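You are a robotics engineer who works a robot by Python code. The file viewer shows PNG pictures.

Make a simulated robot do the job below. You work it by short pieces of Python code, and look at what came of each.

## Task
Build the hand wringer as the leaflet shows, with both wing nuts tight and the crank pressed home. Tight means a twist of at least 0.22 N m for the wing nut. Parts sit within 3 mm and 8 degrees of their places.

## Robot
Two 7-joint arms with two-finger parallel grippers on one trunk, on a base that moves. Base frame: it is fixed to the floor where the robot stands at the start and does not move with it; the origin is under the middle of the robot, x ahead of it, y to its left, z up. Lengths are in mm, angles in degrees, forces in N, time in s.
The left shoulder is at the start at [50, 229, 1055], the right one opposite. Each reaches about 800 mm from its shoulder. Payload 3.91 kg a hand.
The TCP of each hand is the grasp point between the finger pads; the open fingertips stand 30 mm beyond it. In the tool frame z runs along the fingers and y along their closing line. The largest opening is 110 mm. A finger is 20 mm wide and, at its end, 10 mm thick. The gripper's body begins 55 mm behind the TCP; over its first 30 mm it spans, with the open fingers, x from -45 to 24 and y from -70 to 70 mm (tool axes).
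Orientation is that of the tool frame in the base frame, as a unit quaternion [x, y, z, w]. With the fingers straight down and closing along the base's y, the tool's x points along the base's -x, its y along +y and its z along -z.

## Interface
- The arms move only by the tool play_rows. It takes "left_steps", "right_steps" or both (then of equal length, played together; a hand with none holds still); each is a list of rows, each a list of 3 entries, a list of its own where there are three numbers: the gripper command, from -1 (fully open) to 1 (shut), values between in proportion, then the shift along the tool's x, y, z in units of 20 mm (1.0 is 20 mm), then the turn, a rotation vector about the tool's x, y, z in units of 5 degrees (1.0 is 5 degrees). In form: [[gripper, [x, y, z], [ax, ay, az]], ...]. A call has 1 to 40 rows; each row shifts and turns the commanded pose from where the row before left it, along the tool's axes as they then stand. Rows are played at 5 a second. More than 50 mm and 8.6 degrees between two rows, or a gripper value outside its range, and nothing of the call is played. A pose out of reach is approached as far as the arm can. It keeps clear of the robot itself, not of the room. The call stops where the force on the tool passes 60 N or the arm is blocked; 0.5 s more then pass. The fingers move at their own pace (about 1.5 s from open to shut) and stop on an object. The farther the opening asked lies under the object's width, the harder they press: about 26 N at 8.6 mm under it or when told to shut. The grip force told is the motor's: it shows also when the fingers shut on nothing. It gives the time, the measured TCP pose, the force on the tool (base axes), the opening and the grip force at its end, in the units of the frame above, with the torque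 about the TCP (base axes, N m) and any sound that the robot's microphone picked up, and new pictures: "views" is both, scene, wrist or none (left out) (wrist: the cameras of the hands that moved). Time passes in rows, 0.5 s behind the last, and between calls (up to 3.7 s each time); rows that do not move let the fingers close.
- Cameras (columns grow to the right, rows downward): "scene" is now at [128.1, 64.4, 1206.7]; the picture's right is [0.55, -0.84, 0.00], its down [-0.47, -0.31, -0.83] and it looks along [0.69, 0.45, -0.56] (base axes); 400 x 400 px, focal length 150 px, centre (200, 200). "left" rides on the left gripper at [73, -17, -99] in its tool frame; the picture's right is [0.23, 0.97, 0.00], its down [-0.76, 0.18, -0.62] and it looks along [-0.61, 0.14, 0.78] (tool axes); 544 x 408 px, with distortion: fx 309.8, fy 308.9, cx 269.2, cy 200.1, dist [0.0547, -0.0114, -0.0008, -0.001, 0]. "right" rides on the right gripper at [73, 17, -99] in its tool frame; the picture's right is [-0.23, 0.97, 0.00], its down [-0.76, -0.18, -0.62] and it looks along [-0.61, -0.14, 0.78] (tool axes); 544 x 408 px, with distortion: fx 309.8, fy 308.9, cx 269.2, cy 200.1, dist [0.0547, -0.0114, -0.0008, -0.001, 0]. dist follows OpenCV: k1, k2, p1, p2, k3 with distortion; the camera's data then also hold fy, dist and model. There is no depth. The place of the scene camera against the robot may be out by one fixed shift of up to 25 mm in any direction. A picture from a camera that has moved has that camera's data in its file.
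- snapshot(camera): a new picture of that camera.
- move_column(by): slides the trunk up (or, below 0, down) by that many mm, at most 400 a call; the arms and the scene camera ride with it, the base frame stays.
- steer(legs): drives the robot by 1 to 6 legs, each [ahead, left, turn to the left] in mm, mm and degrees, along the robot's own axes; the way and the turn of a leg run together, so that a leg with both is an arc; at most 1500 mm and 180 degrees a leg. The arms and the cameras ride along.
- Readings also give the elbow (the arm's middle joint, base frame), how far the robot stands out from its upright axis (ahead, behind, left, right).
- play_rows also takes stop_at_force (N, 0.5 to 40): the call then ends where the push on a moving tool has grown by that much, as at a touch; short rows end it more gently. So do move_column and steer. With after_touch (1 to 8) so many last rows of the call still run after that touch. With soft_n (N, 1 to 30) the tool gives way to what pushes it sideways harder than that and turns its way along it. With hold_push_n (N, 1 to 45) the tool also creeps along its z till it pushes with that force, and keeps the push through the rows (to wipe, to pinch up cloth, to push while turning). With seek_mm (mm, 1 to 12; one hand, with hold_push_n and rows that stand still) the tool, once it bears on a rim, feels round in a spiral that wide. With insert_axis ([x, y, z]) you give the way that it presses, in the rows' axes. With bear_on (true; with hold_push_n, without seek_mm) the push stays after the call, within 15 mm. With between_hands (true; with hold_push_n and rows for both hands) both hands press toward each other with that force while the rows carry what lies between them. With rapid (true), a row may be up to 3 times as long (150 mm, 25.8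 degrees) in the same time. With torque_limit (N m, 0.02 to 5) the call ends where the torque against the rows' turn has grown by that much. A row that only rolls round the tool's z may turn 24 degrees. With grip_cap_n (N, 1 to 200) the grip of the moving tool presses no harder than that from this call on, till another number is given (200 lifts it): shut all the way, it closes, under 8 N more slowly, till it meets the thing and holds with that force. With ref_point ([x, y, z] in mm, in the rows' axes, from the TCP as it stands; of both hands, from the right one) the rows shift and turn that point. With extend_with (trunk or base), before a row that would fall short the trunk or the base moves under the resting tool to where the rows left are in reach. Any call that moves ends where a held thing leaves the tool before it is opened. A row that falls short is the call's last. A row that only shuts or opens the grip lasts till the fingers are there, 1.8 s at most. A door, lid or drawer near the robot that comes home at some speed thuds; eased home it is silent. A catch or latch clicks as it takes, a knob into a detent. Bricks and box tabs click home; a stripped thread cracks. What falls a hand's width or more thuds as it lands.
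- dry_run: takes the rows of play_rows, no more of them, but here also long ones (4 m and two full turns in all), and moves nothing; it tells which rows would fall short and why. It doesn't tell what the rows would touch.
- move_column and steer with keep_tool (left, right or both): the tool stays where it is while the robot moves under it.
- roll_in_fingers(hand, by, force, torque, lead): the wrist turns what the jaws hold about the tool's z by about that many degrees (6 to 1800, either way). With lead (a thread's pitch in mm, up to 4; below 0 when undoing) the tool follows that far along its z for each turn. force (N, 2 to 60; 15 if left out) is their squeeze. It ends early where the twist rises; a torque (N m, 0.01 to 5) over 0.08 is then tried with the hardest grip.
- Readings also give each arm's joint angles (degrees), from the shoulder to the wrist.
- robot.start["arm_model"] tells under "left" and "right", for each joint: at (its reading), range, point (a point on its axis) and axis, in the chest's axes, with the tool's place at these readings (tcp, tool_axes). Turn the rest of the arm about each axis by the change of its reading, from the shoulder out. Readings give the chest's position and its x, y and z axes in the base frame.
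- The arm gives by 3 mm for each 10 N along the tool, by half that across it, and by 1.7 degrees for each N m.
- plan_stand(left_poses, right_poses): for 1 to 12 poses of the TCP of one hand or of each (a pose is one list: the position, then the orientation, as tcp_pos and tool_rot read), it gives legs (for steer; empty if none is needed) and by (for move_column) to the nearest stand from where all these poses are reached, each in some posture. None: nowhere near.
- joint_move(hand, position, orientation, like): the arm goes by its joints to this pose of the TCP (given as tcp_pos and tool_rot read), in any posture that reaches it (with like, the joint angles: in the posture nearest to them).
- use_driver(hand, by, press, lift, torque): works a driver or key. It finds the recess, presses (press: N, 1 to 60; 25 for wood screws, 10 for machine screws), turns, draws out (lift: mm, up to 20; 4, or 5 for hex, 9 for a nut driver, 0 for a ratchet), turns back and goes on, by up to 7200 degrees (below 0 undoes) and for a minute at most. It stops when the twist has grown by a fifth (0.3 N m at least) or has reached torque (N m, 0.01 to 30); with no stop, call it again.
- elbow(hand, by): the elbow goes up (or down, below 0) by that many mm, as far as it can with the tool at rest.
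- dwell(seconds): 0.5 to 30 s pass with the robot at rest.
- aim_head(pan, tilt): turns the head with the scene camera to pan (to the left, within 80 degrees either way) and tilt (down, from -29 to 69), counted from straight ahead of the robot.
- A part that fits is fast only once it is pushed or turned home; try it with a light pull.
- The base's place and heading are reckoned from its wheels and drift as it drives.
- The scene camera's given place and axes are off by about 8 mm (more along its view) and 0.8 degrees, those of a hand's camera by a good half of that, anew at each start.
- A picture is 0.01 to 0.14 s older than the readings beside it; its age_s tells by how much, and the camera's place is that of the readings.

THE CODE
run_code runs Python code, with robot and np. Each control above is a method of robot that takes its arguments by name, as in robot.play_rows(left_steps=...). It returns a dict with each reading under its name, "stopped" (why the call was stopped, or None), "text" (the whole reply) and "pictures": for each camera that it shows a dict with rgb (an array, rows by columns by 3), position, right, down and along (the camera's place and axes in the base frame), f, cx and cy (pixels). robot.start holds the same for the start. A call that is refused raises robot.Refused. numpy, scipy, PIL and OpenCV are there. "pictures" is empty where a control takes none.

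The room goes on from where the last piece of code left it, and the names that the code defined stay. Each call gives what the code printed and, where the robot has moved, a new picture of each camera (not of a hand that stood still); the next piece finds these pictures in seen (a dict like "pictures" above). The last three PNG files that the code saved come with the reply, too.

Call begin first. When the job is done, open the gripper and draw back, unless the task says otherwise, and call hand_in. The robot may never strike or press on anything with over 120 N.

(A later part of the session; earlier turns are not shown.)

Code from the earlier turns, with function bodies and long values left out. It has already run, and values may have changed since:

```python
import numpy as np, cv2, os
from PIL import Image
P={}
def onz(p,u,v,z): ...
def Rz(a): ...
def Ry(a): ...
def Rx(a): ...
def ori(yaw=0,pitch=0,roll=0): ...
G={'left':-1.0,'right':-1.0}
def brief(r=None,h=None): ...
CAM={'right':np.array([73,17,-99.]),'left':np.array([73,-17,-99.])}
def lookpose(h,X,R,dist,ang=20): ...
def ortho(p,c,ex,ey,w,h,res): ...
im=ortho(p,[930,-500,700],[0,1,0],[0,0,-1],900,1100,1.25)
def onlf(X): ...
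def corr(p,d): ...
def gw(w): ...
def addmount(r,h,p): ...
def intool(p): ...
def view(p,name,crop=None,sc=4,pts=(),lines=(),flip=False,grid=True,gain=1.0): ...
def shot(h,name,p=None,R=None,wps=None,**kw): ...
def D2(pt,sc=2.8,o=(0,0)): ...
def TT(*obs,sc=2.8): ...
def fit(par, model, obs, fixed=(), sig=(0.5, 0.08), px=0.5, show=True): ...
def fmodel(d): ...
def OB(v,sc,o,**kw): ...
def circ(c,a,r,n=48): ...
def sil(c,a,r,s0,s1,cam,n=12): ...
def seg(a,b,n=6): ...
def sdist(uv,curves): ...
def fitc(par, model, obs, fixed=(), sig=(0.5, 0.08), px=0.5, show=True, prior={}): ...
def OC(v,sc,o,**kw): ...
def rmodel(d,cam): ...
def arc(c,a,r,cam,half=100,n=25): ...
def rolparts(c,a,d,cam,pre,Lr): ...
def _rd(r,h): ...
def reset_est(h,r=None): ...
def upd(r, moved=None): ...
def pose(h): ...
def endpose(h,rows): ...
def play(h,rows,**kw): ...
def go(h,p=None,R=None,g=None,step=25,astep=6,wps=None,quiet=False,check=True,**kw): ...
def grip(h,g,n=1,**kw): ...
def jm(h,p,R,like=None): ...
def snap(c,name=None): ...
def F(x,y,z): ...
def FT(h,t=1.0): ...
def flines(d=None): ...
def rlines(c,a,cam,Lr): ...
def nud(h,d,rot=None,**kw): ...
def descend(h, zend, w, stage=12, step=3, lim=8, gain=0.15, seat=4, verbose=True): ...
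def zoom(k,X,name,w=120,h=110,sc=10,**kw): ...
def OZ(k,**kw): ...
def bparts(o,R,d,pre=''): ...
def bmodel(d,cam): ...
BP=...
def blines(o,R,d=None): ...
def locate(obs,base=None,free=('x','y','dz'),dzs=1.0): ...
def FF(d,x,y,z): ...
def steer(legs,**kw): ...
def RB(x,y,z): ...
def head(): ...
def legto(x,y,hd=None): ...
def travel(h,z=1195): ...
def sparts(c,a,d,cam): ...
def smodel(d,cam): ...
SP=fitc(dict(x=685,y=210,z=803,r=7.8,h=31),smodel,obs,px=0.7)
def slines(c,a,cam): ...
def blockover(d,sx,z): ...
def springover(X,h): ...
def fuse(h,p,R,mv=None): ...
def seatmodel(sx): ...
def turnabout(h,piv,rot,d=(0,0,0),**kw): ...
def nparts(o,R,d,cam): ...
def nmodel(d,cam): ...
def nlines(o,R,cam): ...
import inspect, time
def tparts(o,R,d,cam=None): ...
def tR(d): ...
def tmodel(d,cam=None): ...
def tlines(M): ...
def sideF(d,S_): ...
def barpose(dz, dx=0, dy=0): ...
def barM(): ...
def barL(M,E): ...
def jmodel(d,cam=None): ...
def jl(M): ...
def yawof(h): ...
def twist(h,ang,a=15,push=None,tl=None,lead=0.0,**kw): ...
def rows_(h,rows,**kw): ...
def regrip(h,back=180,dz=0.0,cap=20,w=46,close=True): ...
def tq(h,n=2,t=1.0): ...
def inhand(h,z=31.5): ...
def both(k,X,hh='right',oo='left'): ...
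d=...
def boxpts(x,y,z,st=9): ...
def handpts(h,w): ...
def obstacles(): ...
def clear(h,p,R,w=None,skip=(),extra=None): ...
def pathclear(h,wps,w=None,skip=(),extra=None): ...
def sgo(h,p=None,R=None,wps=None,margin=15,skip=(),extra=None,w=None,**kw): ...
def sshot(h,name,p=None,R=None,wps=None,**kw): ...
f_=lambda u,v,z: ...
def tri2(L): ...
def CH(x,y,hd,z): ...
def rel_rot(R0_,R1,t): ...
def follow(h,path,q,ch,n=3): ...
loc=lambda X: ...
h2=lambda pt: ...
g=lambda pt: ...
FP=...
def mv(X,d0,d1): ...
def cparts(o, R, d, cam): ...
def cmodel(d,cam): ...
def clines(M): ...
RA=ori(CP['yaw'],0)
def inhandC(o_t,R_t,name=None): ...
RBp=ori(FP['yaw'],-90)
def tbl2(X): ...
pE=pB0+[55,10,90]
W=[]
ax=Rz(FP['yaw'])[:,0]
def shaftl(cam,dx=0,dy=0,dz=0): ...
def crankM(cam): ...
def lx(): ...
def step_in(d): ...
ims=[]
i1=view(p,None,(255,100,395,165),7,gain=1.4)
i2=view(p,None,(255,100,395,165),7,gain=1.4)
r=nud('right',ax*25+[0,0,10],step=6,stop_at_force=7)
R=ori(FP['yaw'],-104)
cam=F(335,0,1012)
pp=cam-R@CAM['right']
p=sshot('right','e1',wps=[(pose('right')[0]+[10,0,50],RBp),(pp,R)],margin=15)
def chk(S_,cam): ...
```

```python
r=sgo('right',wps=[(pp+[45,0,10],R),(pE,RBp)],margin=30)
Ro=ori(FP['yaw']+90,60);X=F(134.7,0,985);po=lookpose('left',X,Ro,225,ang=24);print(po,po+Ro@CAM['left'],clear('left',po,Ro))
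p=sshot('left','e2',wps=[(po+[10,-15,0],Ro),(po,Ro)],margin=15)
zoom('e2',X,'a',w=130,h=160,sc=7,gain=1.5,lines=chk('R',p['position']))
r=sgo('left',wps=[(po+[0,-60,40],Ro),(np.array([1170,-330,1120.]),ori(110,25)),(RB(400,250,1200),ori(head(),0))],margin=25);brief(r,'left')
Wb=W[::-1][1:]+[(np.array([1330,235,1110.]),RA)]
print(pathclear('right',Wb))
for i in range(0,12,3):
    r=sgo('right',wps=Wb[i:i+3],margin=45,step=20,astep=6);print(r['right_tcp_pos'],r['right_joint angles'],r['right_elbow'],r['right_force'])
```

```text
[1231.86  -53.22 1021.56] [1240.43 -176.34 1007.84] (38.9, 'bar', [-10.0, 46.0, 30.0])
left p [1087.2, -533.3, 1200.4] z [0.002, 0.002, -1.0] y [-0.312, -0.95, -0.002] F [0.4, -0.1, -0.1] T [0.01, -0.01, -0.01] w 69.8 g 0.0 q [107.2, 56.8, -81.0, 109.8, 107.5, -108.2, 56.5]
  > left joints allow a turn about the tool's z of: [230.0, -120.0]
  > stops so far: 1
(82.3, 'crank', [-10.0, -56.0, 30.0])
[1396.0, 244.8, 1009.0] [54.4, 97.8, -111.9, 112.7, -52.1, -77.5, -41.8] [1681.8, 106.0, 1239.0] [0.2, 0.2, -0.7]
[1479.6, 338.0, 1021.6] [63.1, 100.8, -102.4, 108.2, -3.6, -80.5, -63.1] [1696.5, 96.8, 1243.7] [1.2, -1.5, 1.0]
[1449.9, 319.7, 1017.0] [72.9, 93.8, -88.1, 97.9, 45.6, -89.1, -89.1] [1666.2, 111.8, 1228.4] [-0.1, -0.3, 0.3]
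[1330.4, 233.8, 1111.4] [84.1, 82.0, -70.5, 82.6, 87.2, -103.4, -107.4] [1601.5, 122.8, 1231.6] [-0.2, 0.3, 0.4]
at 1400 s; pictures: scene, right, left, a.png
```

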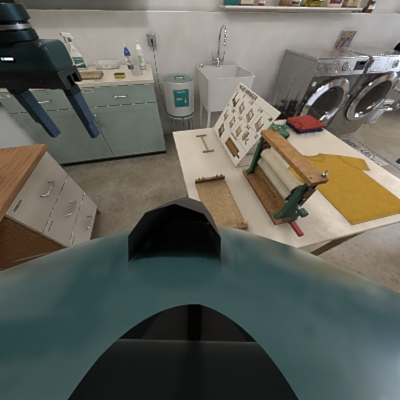

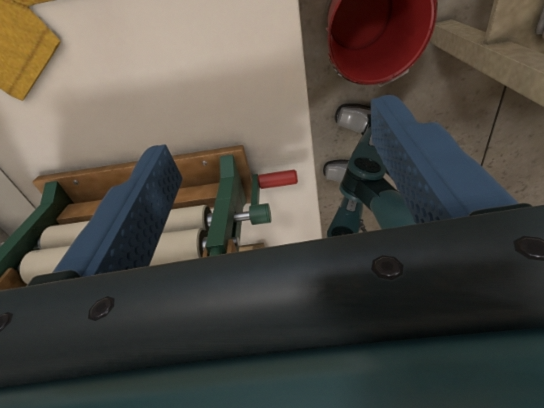

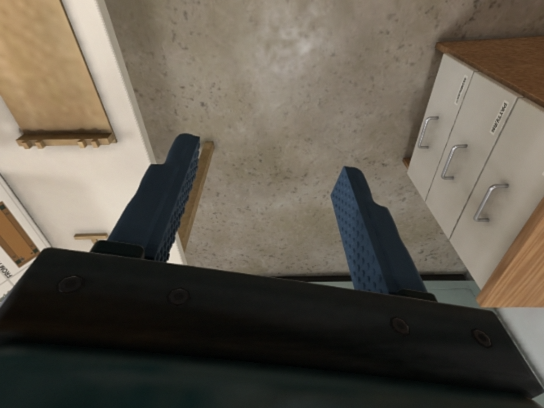

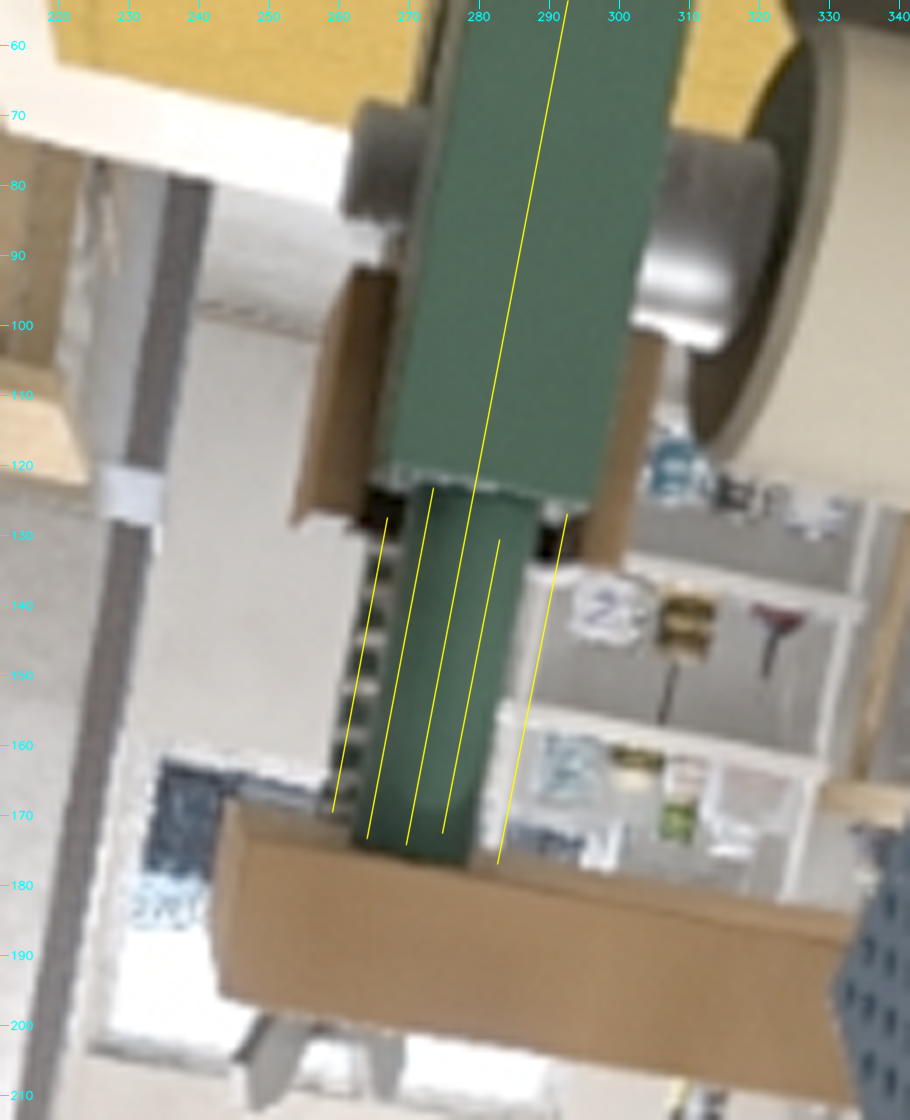

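```python
r=sgo('right',wps=[(np.array([1300,100,1200.]),ori(215,0)),(RB(400,-250,1210),ori(head(),0))],margin=45);brief(r,'right')
r=steer([legto(1545,-660)])
r=steer([[0,0,88-head()]])
r=steer([legto(1000,-670)])
r=upd(robot.aim_head(pan=0,tilt=45));p=snap('scene','s4');view(p,'a',sc=2)
```

```text
right p [1237.7, -54.5, 1207.3] z [-0.0, -0.002, -1.0] y [-0.308, -0.951, 0.002] F [-0.1, 0.1, -0.5] T [-0.02, 0.02, 0.04] w 89.5 g 0.0 q [109.0, 56.0, -82.2, 108.3, 108.4, -108.5, 56.0]
  > right joints allow a turn about the tool's z of: [120.0, -230.0]
  > stops so far: 1
base [1544.4, -664.7, 161.4] chest [1544.2, -663.1, 1230.8] None
base [1543.7, -665.1, 88.5] chest [1544.5, -663.0, 1230.8] None
base [974.8, -666.7, 88.2] chest [976.8, -664.8, 1231.2] None
at 1417 s; pictures: scene, right, left, a.png
```

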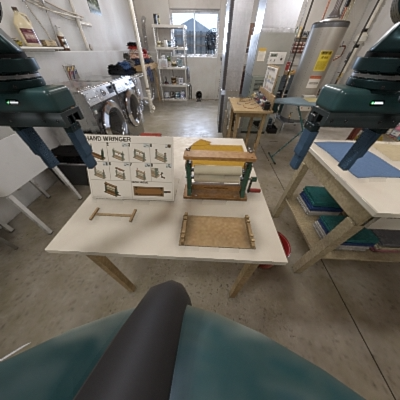

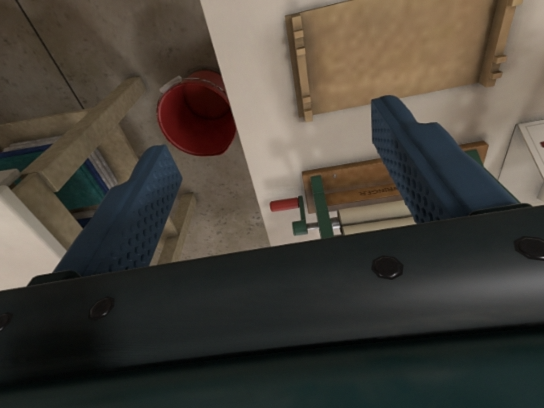

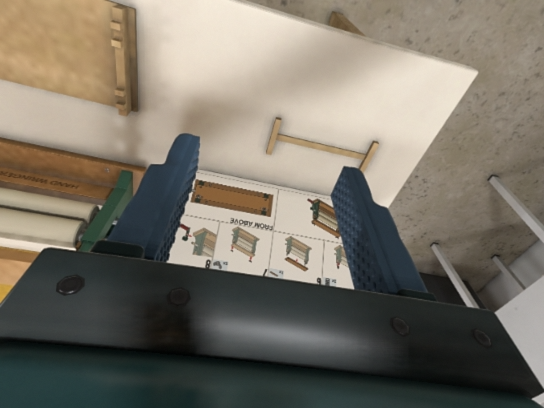

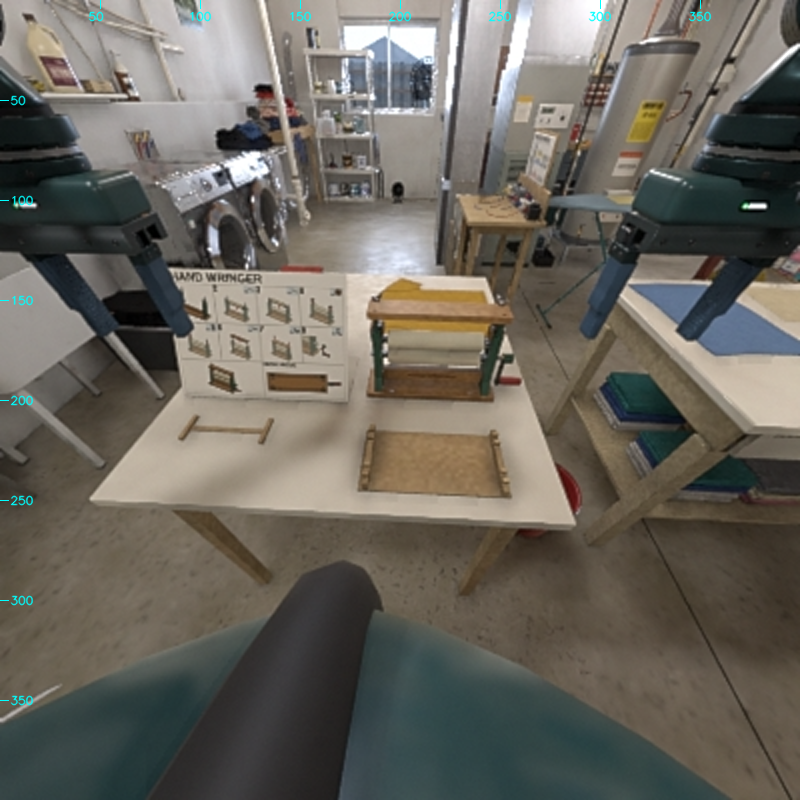

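```python
e1=onz(p,100,253.5,800);e2=onz(p,280,262,800);ye=np.interp(980,[e1[0],e2[0]],[e1[1],e2[1]]);print(ye)
r=steer([legto(975,ye-200)])
G['left']=-1
p=sshot('left','v1',[1030,-20,1170],ori(80,5),margin=50);brief(None,'left')
view(p,'a',(60,0,480,260),2.6,lines=sideF(FP,'L')+sideF(FP,'R'))
```

```text
-281.03374792353446
base [972.1, -474.6, 88.5] chest [975.9, -476.1, 1231.4] None
left p [1030.2, -20.4, 1171.2] z [0.013, 0.087, -0.996] y [-0.985, 0.171, 0.002] F [-0.2, 0.7, -1.1] T [0.01, 0.03, 0.0] w 109.9 g 0.0 q [104.7, 6.2, -85.4, 80.7, 98.8, -96.4, 67.2]
  > stops so far: 1
at 1422 s; pictures: scene, right, left, a.png
```

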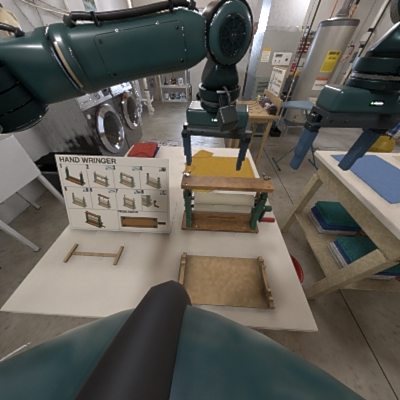

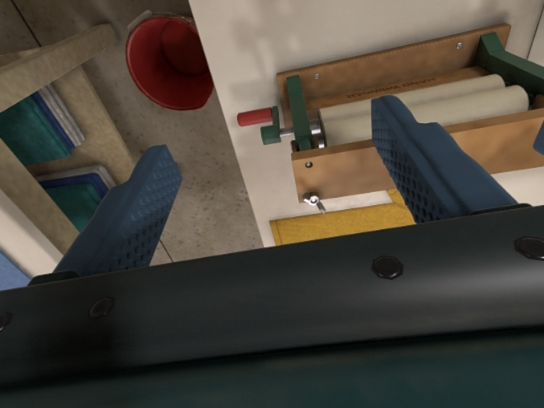

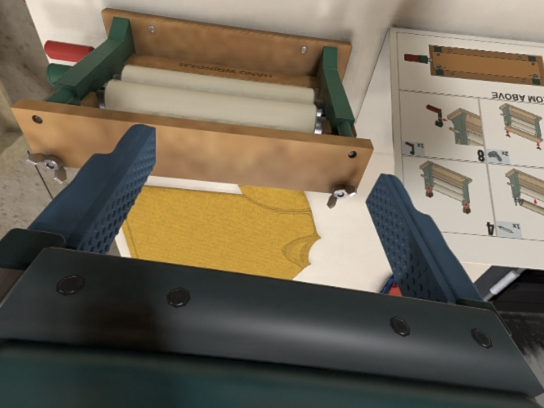

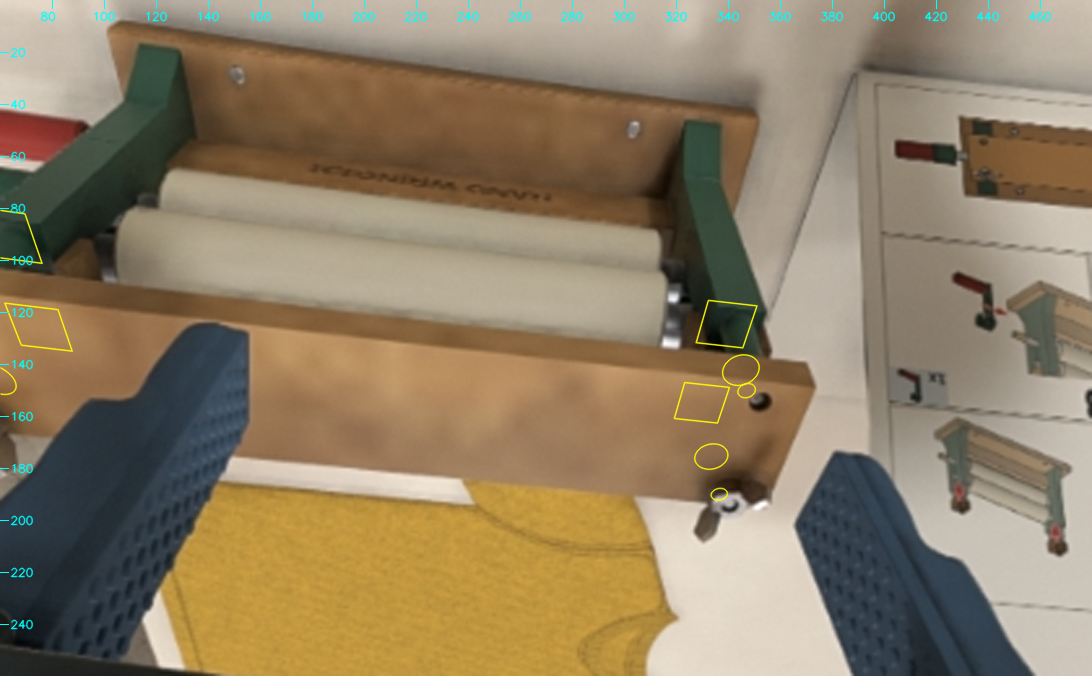

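```python
FP=locate(OC('v1',2.6,(60,0),RFscrew=(237,75),LFscrew=(633,130),LBtip=(730,503),LFtip=(760,399)),free=('x','y','yaw','dz'),dzs=0.5)
toF=lambda X:(np.array(X)-[FP['x'],FP['y'],FP['dz']])@Rz(FP['yaw'])
print('leaflet corner',toF(onz(p,*D2((858,72),2.6,(60,0)),802)),toF(onz(p,397,238,1062)))
G['left']=gw(50)
X=F(-134.7,0,995)
for yw,pt,ds,an in((10,55,215,22),(14,56,215,22),(18,56,210,22),(14,52,215,24)):
    R=ori(FP['yaw']+yw,pt);pp=lookpose('left',X,R,ds,ang=an);print(yw,pt,toF(pp).round(),toF(pp+R@CAM['left']).round(),clear('left',pp,R))
```

```text
x=1089.27(0.33), y=59.37(0.42), dz=0.10(0.55), yaw=-3.94(0.18)
rms px 0.45 []
leaflet corner [-209.63  -72.82  801.9 ] [-198.04   52.04 1061.9 ]
10 55 [-217.  -24. 1046.] [-335.  -62. 1043.] (9.9, 'leaflet', [10.0, 36.0, 30.0])
14 56 [-216.  -29. 1045.] [-331.  -76. 1039.] (11.4, 'leaflet', [26.0, 75.0, -50.0])
18 56 [-209.  -33. 1044.] [-321.  -87. 1038.] (17.0, 'leaflet', [10.0, 36.0, 30.0])
14 52 [-214.  -29. 1043.] [-329.  -75. 1047.] (12.6, 'leaflet', [10.0, 36.0, 30.0])
at 1422 s; pictures: none, as the robot has not moved
```

```python
G['left']=gw(44)
R=ori(FP['yaw']+22,55);pp=lookpose('left',X,R,210,ang=22);print(clear('left',pp,R))
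r=sgo('left',wps=[(np.array([920,-70,1150.]),ori(50,35)),(pp+[0,-25,30],R)],margin=25,w=60)
p=sshot('left','v2',pp,R,margin=18,step=6,stop_at_force=7);brief(None,'left')
zoom('v2',X,'a',w=100,h=120,sc=9,gain=1.6,lines=chk('L',p['position']))
```

```text
(24.1, 'bar', [-10.0, -22.0, 30.0])
left p [881.1, 34.6, 1044.5] z [0.778, 0.25, -0.576] y [-0.309, 0.951, -0.005] F [-0.6, -0.4, 0.1] T [0.01, -0.02, 0.02] w 44.1 g 0.1 q [70.7, 53.0, -79.7, 101.7, 107.9, -38.6, -37.7]
  > stops so far: 1
at 1428 s; pictures: scene, left, a.png
```

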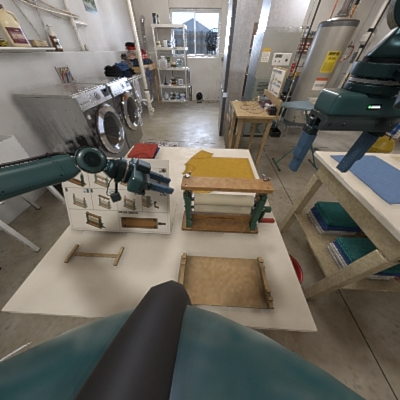

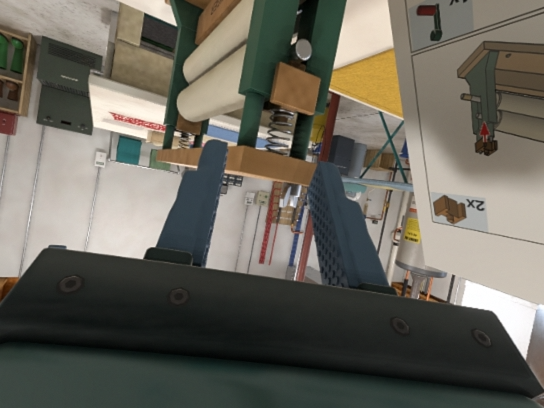

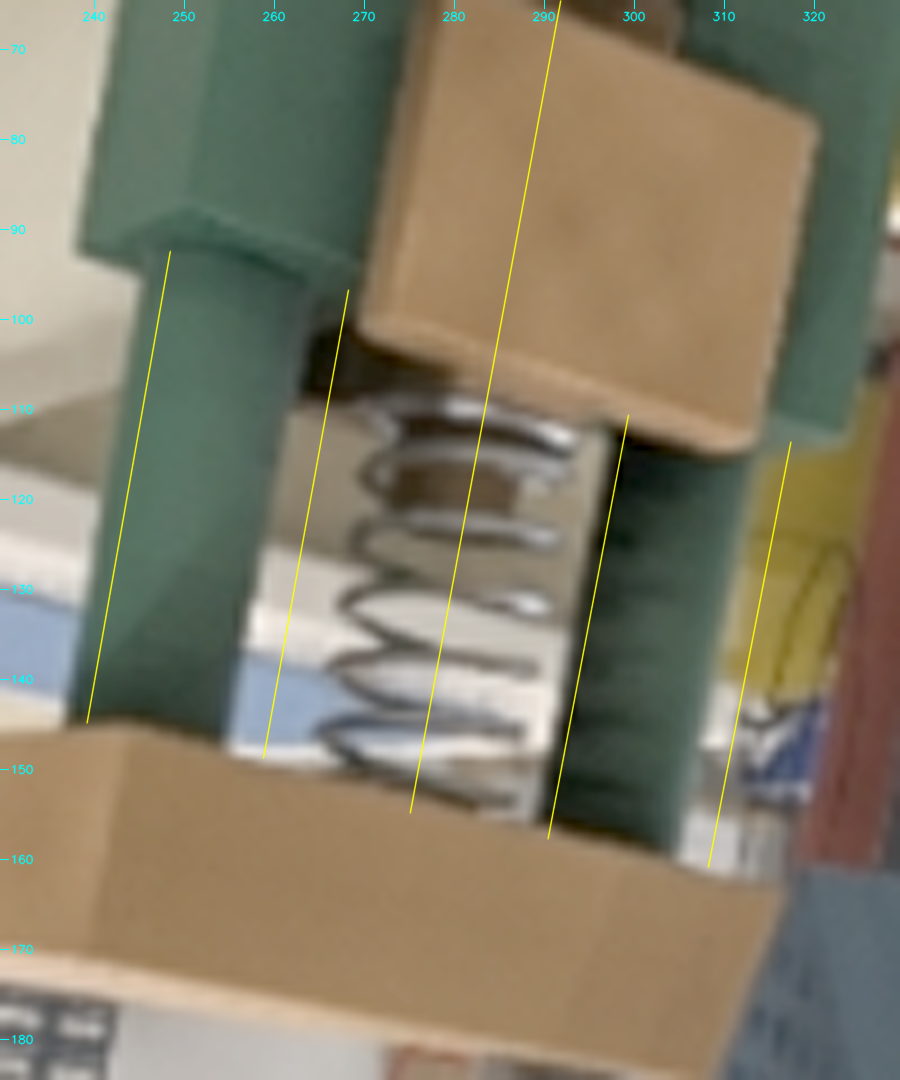

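```python
G['left']=gw(60)
R1=ori(FP['yaw']+48,58);p1=lookpose('left',X,R1,205,ang=23);print(clear('left',p1,R1))
R2=ori(FP['yaw']+88,60);p2=lookpose('left',X,R2,210,ang=24);print(clear('left',p2,R2))
p=sshot('left','v3',wps=[(pp+[-10,-25,5],R),(p1,R1)],margin=15,step=10,w=50)
zoom('v3',X,'a',w=100,h=120,sc=9,gain=1.6)
p=sshot('left','v4',wps=[((p1+p2)/2+[-12,-22,0],ori(FP['yaw']+68,59)),(p2,R2)],margin=15,step=10);brief(None,'left')
zoom('v4',X,'b',w=100,h=120,sc=9,gain=1.6)
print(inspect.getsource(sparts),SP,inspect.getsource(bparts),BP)
```

```text
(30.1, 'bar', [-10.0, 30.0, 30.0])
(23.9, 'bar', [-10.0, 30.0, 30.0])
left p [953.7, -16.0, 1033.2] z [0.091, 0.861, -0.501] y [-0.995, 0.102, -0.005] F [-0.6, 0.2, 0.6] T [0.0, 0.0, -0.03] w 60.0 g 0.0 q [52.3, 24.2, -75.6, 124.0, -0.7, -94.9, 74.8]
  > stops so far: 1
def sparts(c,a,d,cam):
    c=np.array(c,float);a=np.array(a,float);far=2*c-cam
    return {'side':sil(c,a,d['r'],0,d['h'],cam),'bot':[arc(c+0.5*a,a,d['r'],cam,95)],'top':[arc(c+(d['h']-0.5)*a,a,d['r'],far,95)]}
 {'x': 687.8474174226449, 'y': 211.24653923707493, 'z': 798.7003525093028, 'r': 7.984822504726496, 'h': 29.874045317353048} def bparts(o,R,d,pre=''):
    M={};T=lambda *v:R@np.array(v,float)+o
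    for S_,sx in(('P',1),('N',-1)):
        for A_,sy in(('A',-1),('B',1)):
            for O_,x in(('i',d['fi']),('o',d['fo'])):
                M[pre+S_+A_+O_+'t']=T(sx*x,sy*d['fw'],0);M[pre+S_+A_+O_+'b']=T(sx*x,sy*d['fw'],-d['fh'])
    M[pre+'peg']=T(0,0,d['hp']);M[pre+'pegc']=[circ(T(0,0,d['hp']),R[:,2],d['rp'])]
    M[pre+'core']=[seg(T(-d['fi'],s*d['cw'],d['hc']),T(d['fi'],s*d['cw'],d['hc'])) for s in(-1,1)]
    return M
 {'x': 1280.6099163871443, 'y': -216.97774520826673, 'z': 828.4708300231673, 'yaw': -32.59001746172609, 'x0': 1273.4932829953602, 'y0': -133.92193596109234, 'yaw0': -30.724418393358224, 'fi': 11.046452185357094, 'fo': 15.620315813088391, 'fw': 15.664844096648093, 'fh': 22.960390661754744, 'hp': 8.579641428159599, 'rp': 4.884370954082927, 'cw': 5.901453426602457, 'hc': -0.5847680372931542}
at 1434 s; pictures: scene, left, a.png, b.png
```

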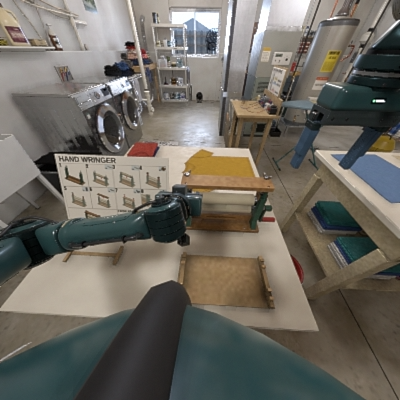

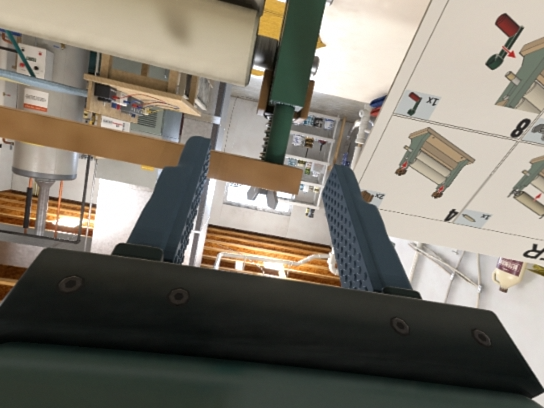

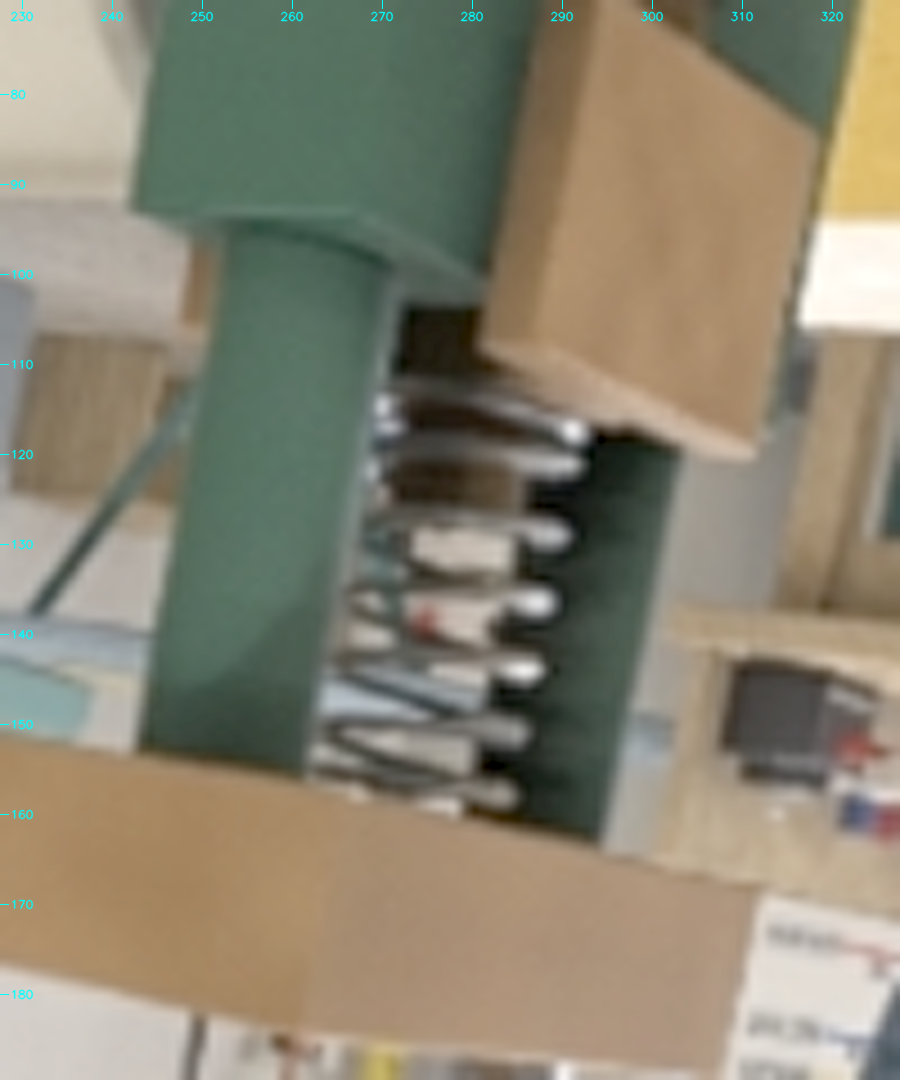

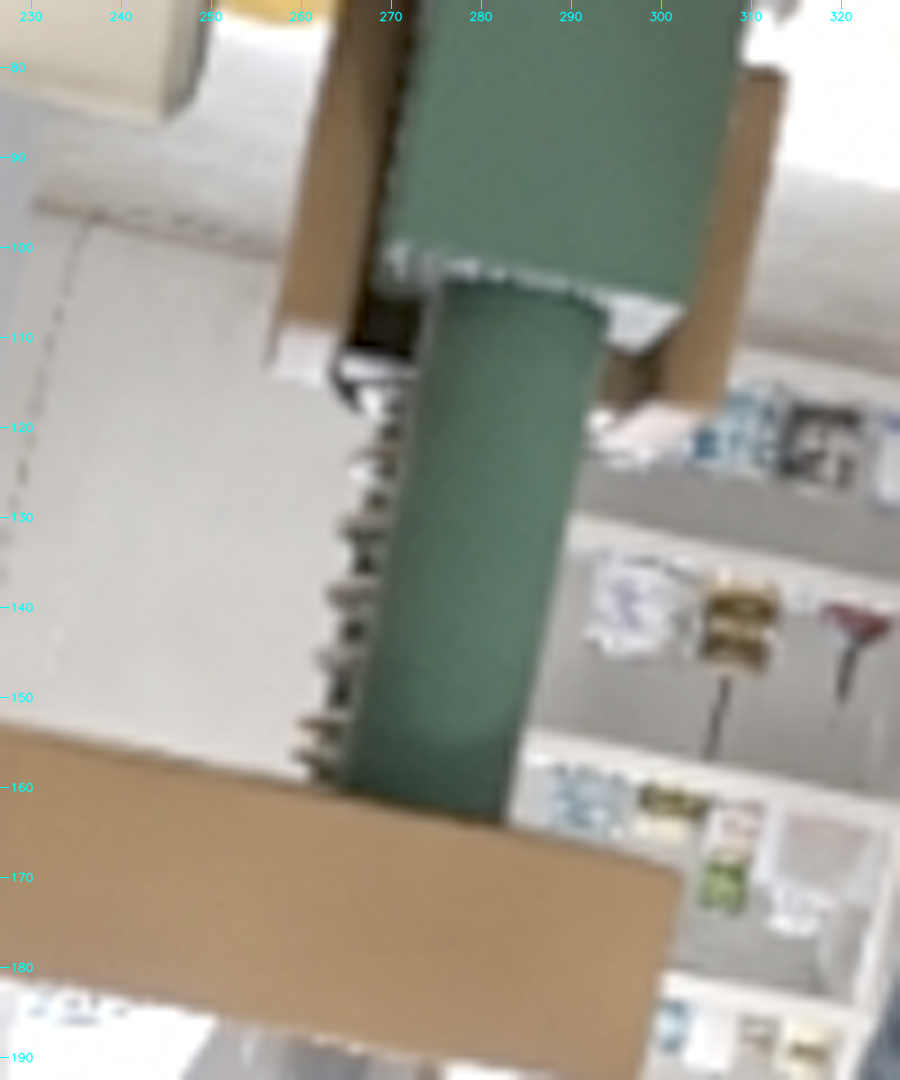

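```python
def lmodel(d,cam):
    f=dict(FP);f.update(x=d['fx'],y=d['fy'],dz=d['fdz'],yaw=d['fyaw'],sx=134.8,py=20.4);M=fmodel(f);z=np.array([0,0,1.]);Rf=Rz(d['fyaw']);S_=d.get('side',-1)
    Q=lambda x,y,zz:FF(f,S_*134.8+x,y,zz)
    M['pF']=sil(Q(0,-20.4,975),z,d['rp'],0,45,cam);M['pB']=sil(Q(0,20.4,975),z,d['rp'],0,45,cam)
    a=Rf@np.array([np.radians(d['tx']),np.radians(d['ty']),1]);a/=np.linalg.norm(a)
    M['spr']=sil(Q(d['dx'],d['dy'],998),a,d['r'],-20,20,cam)
    M.update(bparts(Q(d['bx'],d['by'],d['bz']),Rf@Rz(d['byaw'])@Rx(d['brx'])@Ry(d['bry']),BP));return M
oL=OZ('v2',pF=[(140,275),(68,720),(307,295),(226,740)],pB=[(612,435),(538,820),(757,460),(680,855)],spr=[(359,475),(349,540),(336,600),(327,665),(317,733),(580,437),(573,470),(560,540),(552,605),(540,670),(528,732),(517,800)],LFotop=(190,210),LFitop=(80,245),LBotop=(848,438),NAot=(388,325),NBot=(757,443),NBob=(820,127))+OZ('v3',pF=[(225,228),(137,745),(402,275),(311,775)],pB=[(682,455),(604,845),(528,490),(474,760)],spr=[(592,430),(585,465),(572,535),(560,603),(546,670),(533,732),(522,793),(347,600),(325,735)],LFotop=(357,213),LFitop=(133,207),NAot=(540,348),NAit=(481,345),NBot=(758,457),NBob=(818,135))+OZ('v4',pF=[(437,285),(335,790),(607,320),(508,825)],spr=[(350,468),(340,528),(327,595),(317,660),(300,725),(293,760)],LFitop=(385,240),LFotop=(685,300),PAot=(275,322),NAot=(725,410),NAob=(788,68))
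L0=dict(fx=FP['x'],fy=FP['y'],fdz=FP['dz'],fyaw=FP['yaw'],rp=6,dx=0,dy=2,tx=0,ty=0,r=8,bx=0,by=1,bz=983.5,byaw=0,brx=0,bry=0)
LL=fitc(L0,lmodel,oL,px=0.4,prior=dict(fyaw=(FP['yaw'],0.2),r=(8,0.2)))
```

```text
fx=1089.45(0.48), fy=56.69(0.76), fdz=0.16(0.40), fyaw=-3.77(0.18), rp=5.88(0.07), dx=-0.29(0.17), dy=1.81(0.18), tx=0.80(0.74), ty=1.90(0.82), r=8.02(0.07), bx=-0.04(0.21), by=0.66(0.24), bz=984.27(0.17), byaw=0.20(0.51), brx=-0.43(0.33), bry=-0.50(0.40)
rms px 0.37 []
at 1434 s; pictures: none, as the robot has not moved
```

```python
R=ori(FP['yaw']+90,45);X=F(15,0,940);pp=lookpose('left',X,R,400,ang=22);print(clear('left',pp,R,110))
r=sgo('left',p2+[0,-60,10],R2,margin=20)
G['left']=-1
p=sshot('left','z1',pp,R,margin=30);brief(None,'left')
ax=Rz(FP['yaw'])[:,0];o=F(0,-2.5,0)
im=ortho(p,F(20,-2.5,925),ax,[0,0,-1],440,270,0.4)
im=np.ascontiguousarray(im)
for xx in(-125.2,-115,115,125.2,165): 
    u=int((xx-20+220)/0.4);cv2.line(im,(u,215),(u,450),(255,255,0),1)
for zz in(905,948.5,1014.8): 
    v=int((925-zz+135)/0.4);cv2.line(im,(100,v),(1000,v),(0,255,255),1)
Image.fromarray(im).save('a.png')
v1=P['v1'];g=lambda pt:onz(v1,*D2(pt,2.6,(60,0)),1046)
d=g((703,535))-g((765,500));print('left wing yaw',np.degrees(np.arctan2(d[1],d[0]))-FP['yaw']-2.49)
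```

```text
(188.3, 'bar', [-10.0, 55.0, 30.0])
Traceback (most recent call last):
  File "code193", line 4, in <module>
    p=sshot('left','z1',pp,R,margin=30);brief(None,'left')
  File "code164", line 45, in sshot
    sgo(h,p,R,wps,**kw);upd(robot.dwell(seconds=0.5));return snap(h,name)
    ~~~^^^^^^^^^^^^^^^^
  File "code164", line 41, in sgo
    kw.setdefault('quiet',True);r=go(h,wps=wps,**kw);f=np.array(r[h+'_force'])
                                  ~~^^^^^^^^^^^^^^^^
  File "code37", line 39, in go
    if 'short' in t: raise Short(t)
                     ^^^^^^^^^^^^^^
Short: left hand would fall short: row 5, 6 (row 5: the arm would meet the robot's body; short by 13.0 mm and 1.0 degrees; the last pose is in reach with the trunk moved by -150.0 mm; with extend_with the robot looks for a place from which the rows are in reach)
at 1435 s; pictures: scene, left
```

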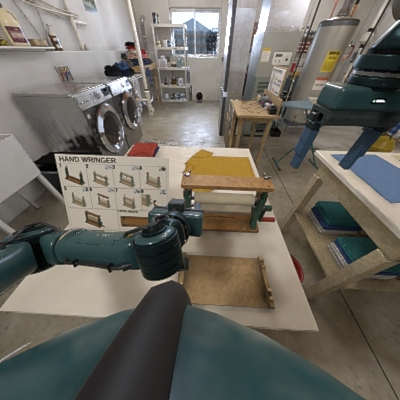

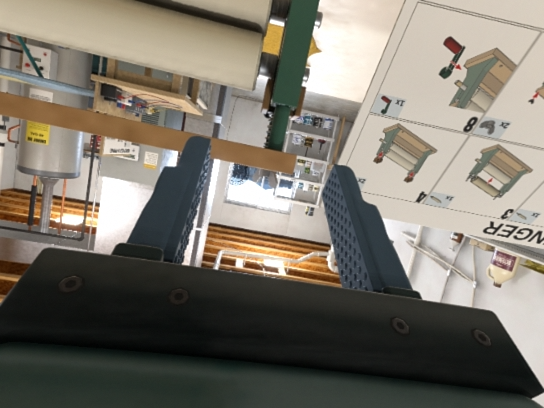

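```python
r=steer([[-170,0,0]])
G['left']=-1
R=ori(FP['yaw']+90,50);X=F(15,0,940);pp=lookpose('left',X,R,380,ang=22)
p=sshot('left','z1',pp,R,margin=30);brief(None,'left')
view(p,'b',(60,0,500,240),2.5,gain=1.2)
v1=P['v1'];g=lambda pt:onz(v1,*D2(pt,2.6,(60,0)),1046)
d=g((703,535))-g((765,500));print('left wing yaw',np.degrees(np.arctan2(d[1],d[0]))-FP['yaw']-2.49)
ax=Rz(FP['yaw'])[:,0]
im=np.ascontiguousarray(ortho(p,F(20,-2.5,925),ax,[0,0,-1],440,270,0.4))
for xx in(-125.2,-115,115,125.2,165): 
    u=int((xx-20+220)/0.4);cv2.line(im,(u,215),(u,450),(255,255,0),1)
Image.fromarray(im).save('a.png')
```

```text
base [973.2, -647.5, 88.4] chest [972.3, -646.7, 1229.2] None
left p [1116.9, -179.7, 1048.4] z [0.056, 0.765, -0.642] y [-0.998, 0.069, -0.005] F [0.0, 0.0, -0.8] T [0.04, 0.0, 0.0] w 109.8 g 0.0 q [58.1, -9.8, -72.2, 91.7, 5.5, -101.4, 72.2]
  > stops so far: 1
left wing yaw 46.80898350938295
at 1439 s; pictures: scene, right, left, b.png, a.png
```

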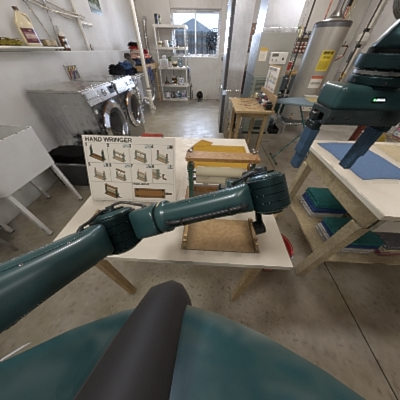

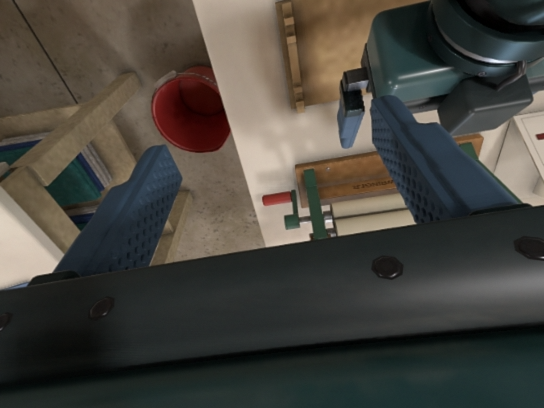

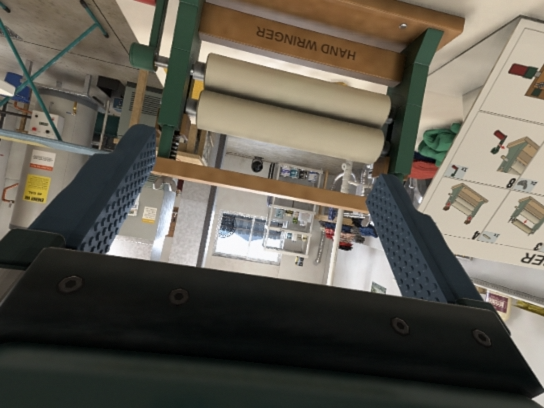

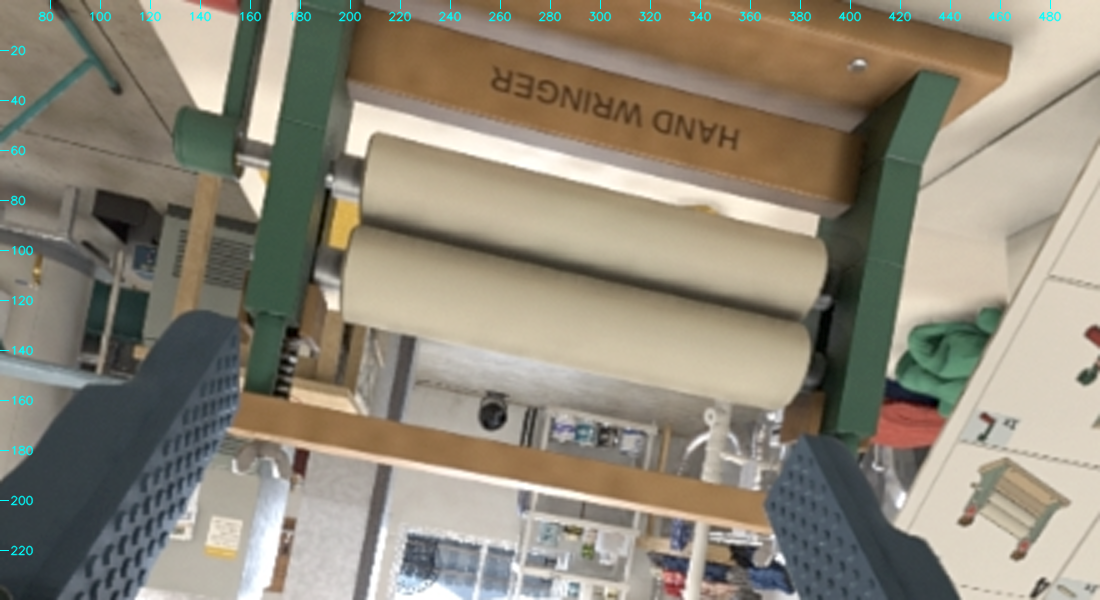

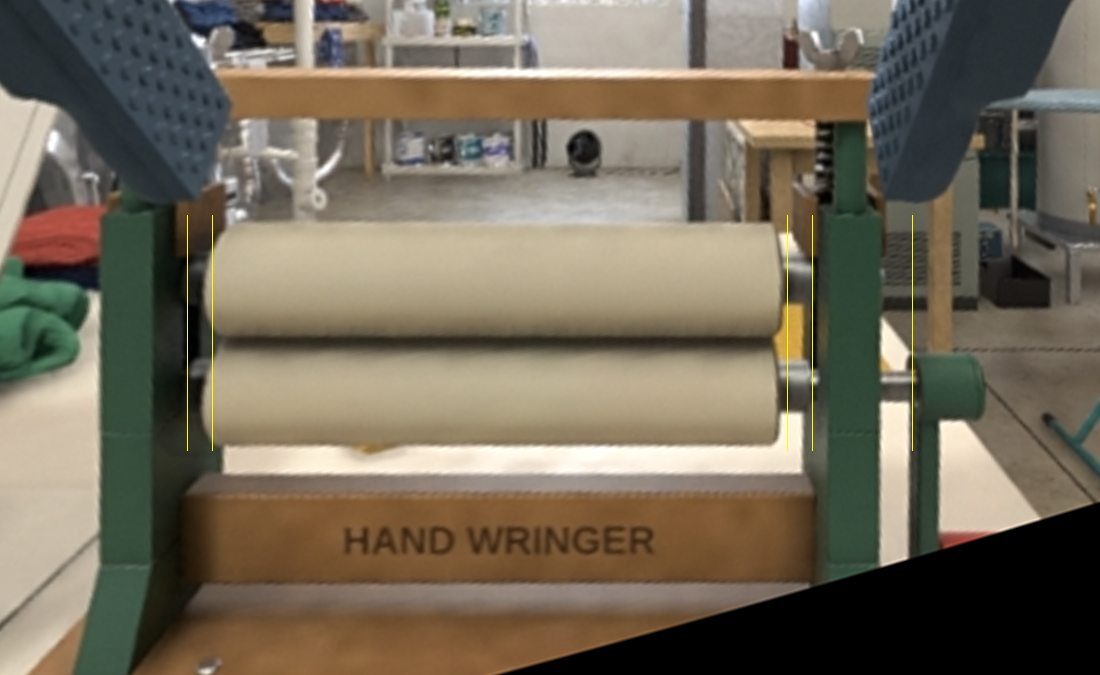

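```python
G['left']=-1;G['right']=-1
r=sgo('left',wps=[(np.array([950,-210,1140.]),ori(88,25)),(RB(400,300,1210),ori(head(),0))],margin=40)
r=sgo('right',RB(400,-300,1210),ori(head(),0),margin=40)
r=upd(robot.dwell(seconds=2));brief(r)
p=snap('scene','s5');view(p,'a',(60,110,320,280),4)
```

```text
left p [683.1, -237.4, 1209.3] z [0.001, 0.004, -1.0] y [-1.0, 0.025, -0.001] F [0.3, -0.2, 0.8] T [-0.03, 0.02, 0.02] w 109.8 g 0.1 q [110.6, 62.4, -83.4, 106.8, 107.0, -110.3, 48.0]
right p [1282.9, -256.3, 1211.3] z [-0.004, -0.001, -1.0] y [-1.0, 0.024, 0.004] F [1.8, 0.2, -0.3] T [0.0, -0.01, 0.03] w 109.5 g 0.0 q [112.0, 62.8, -85.1, 106.9, 107.8, -110.0, 47.7]
  > stops so far: 1
at 1447 s; pictures: scene, right, left, a.png
```

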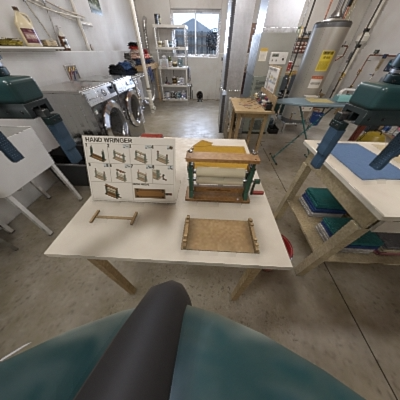

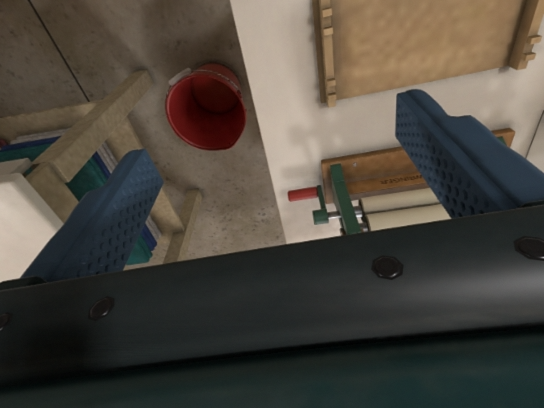

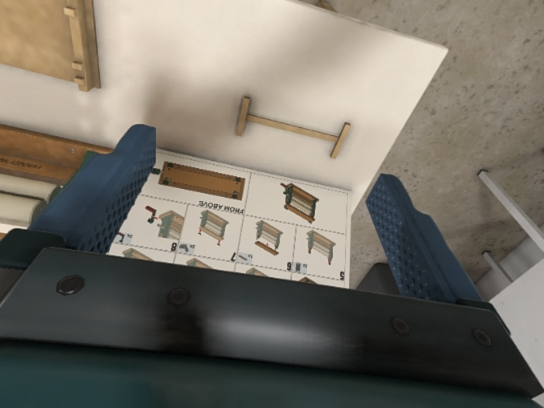

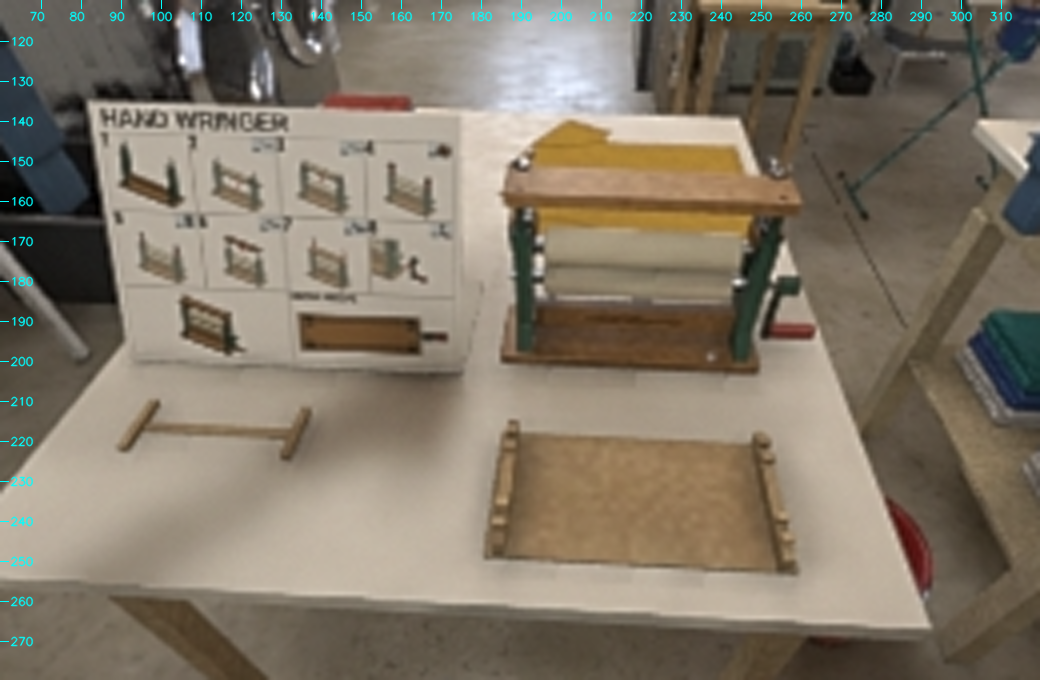

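Request:
hand_in()

```text
Handed in.
```

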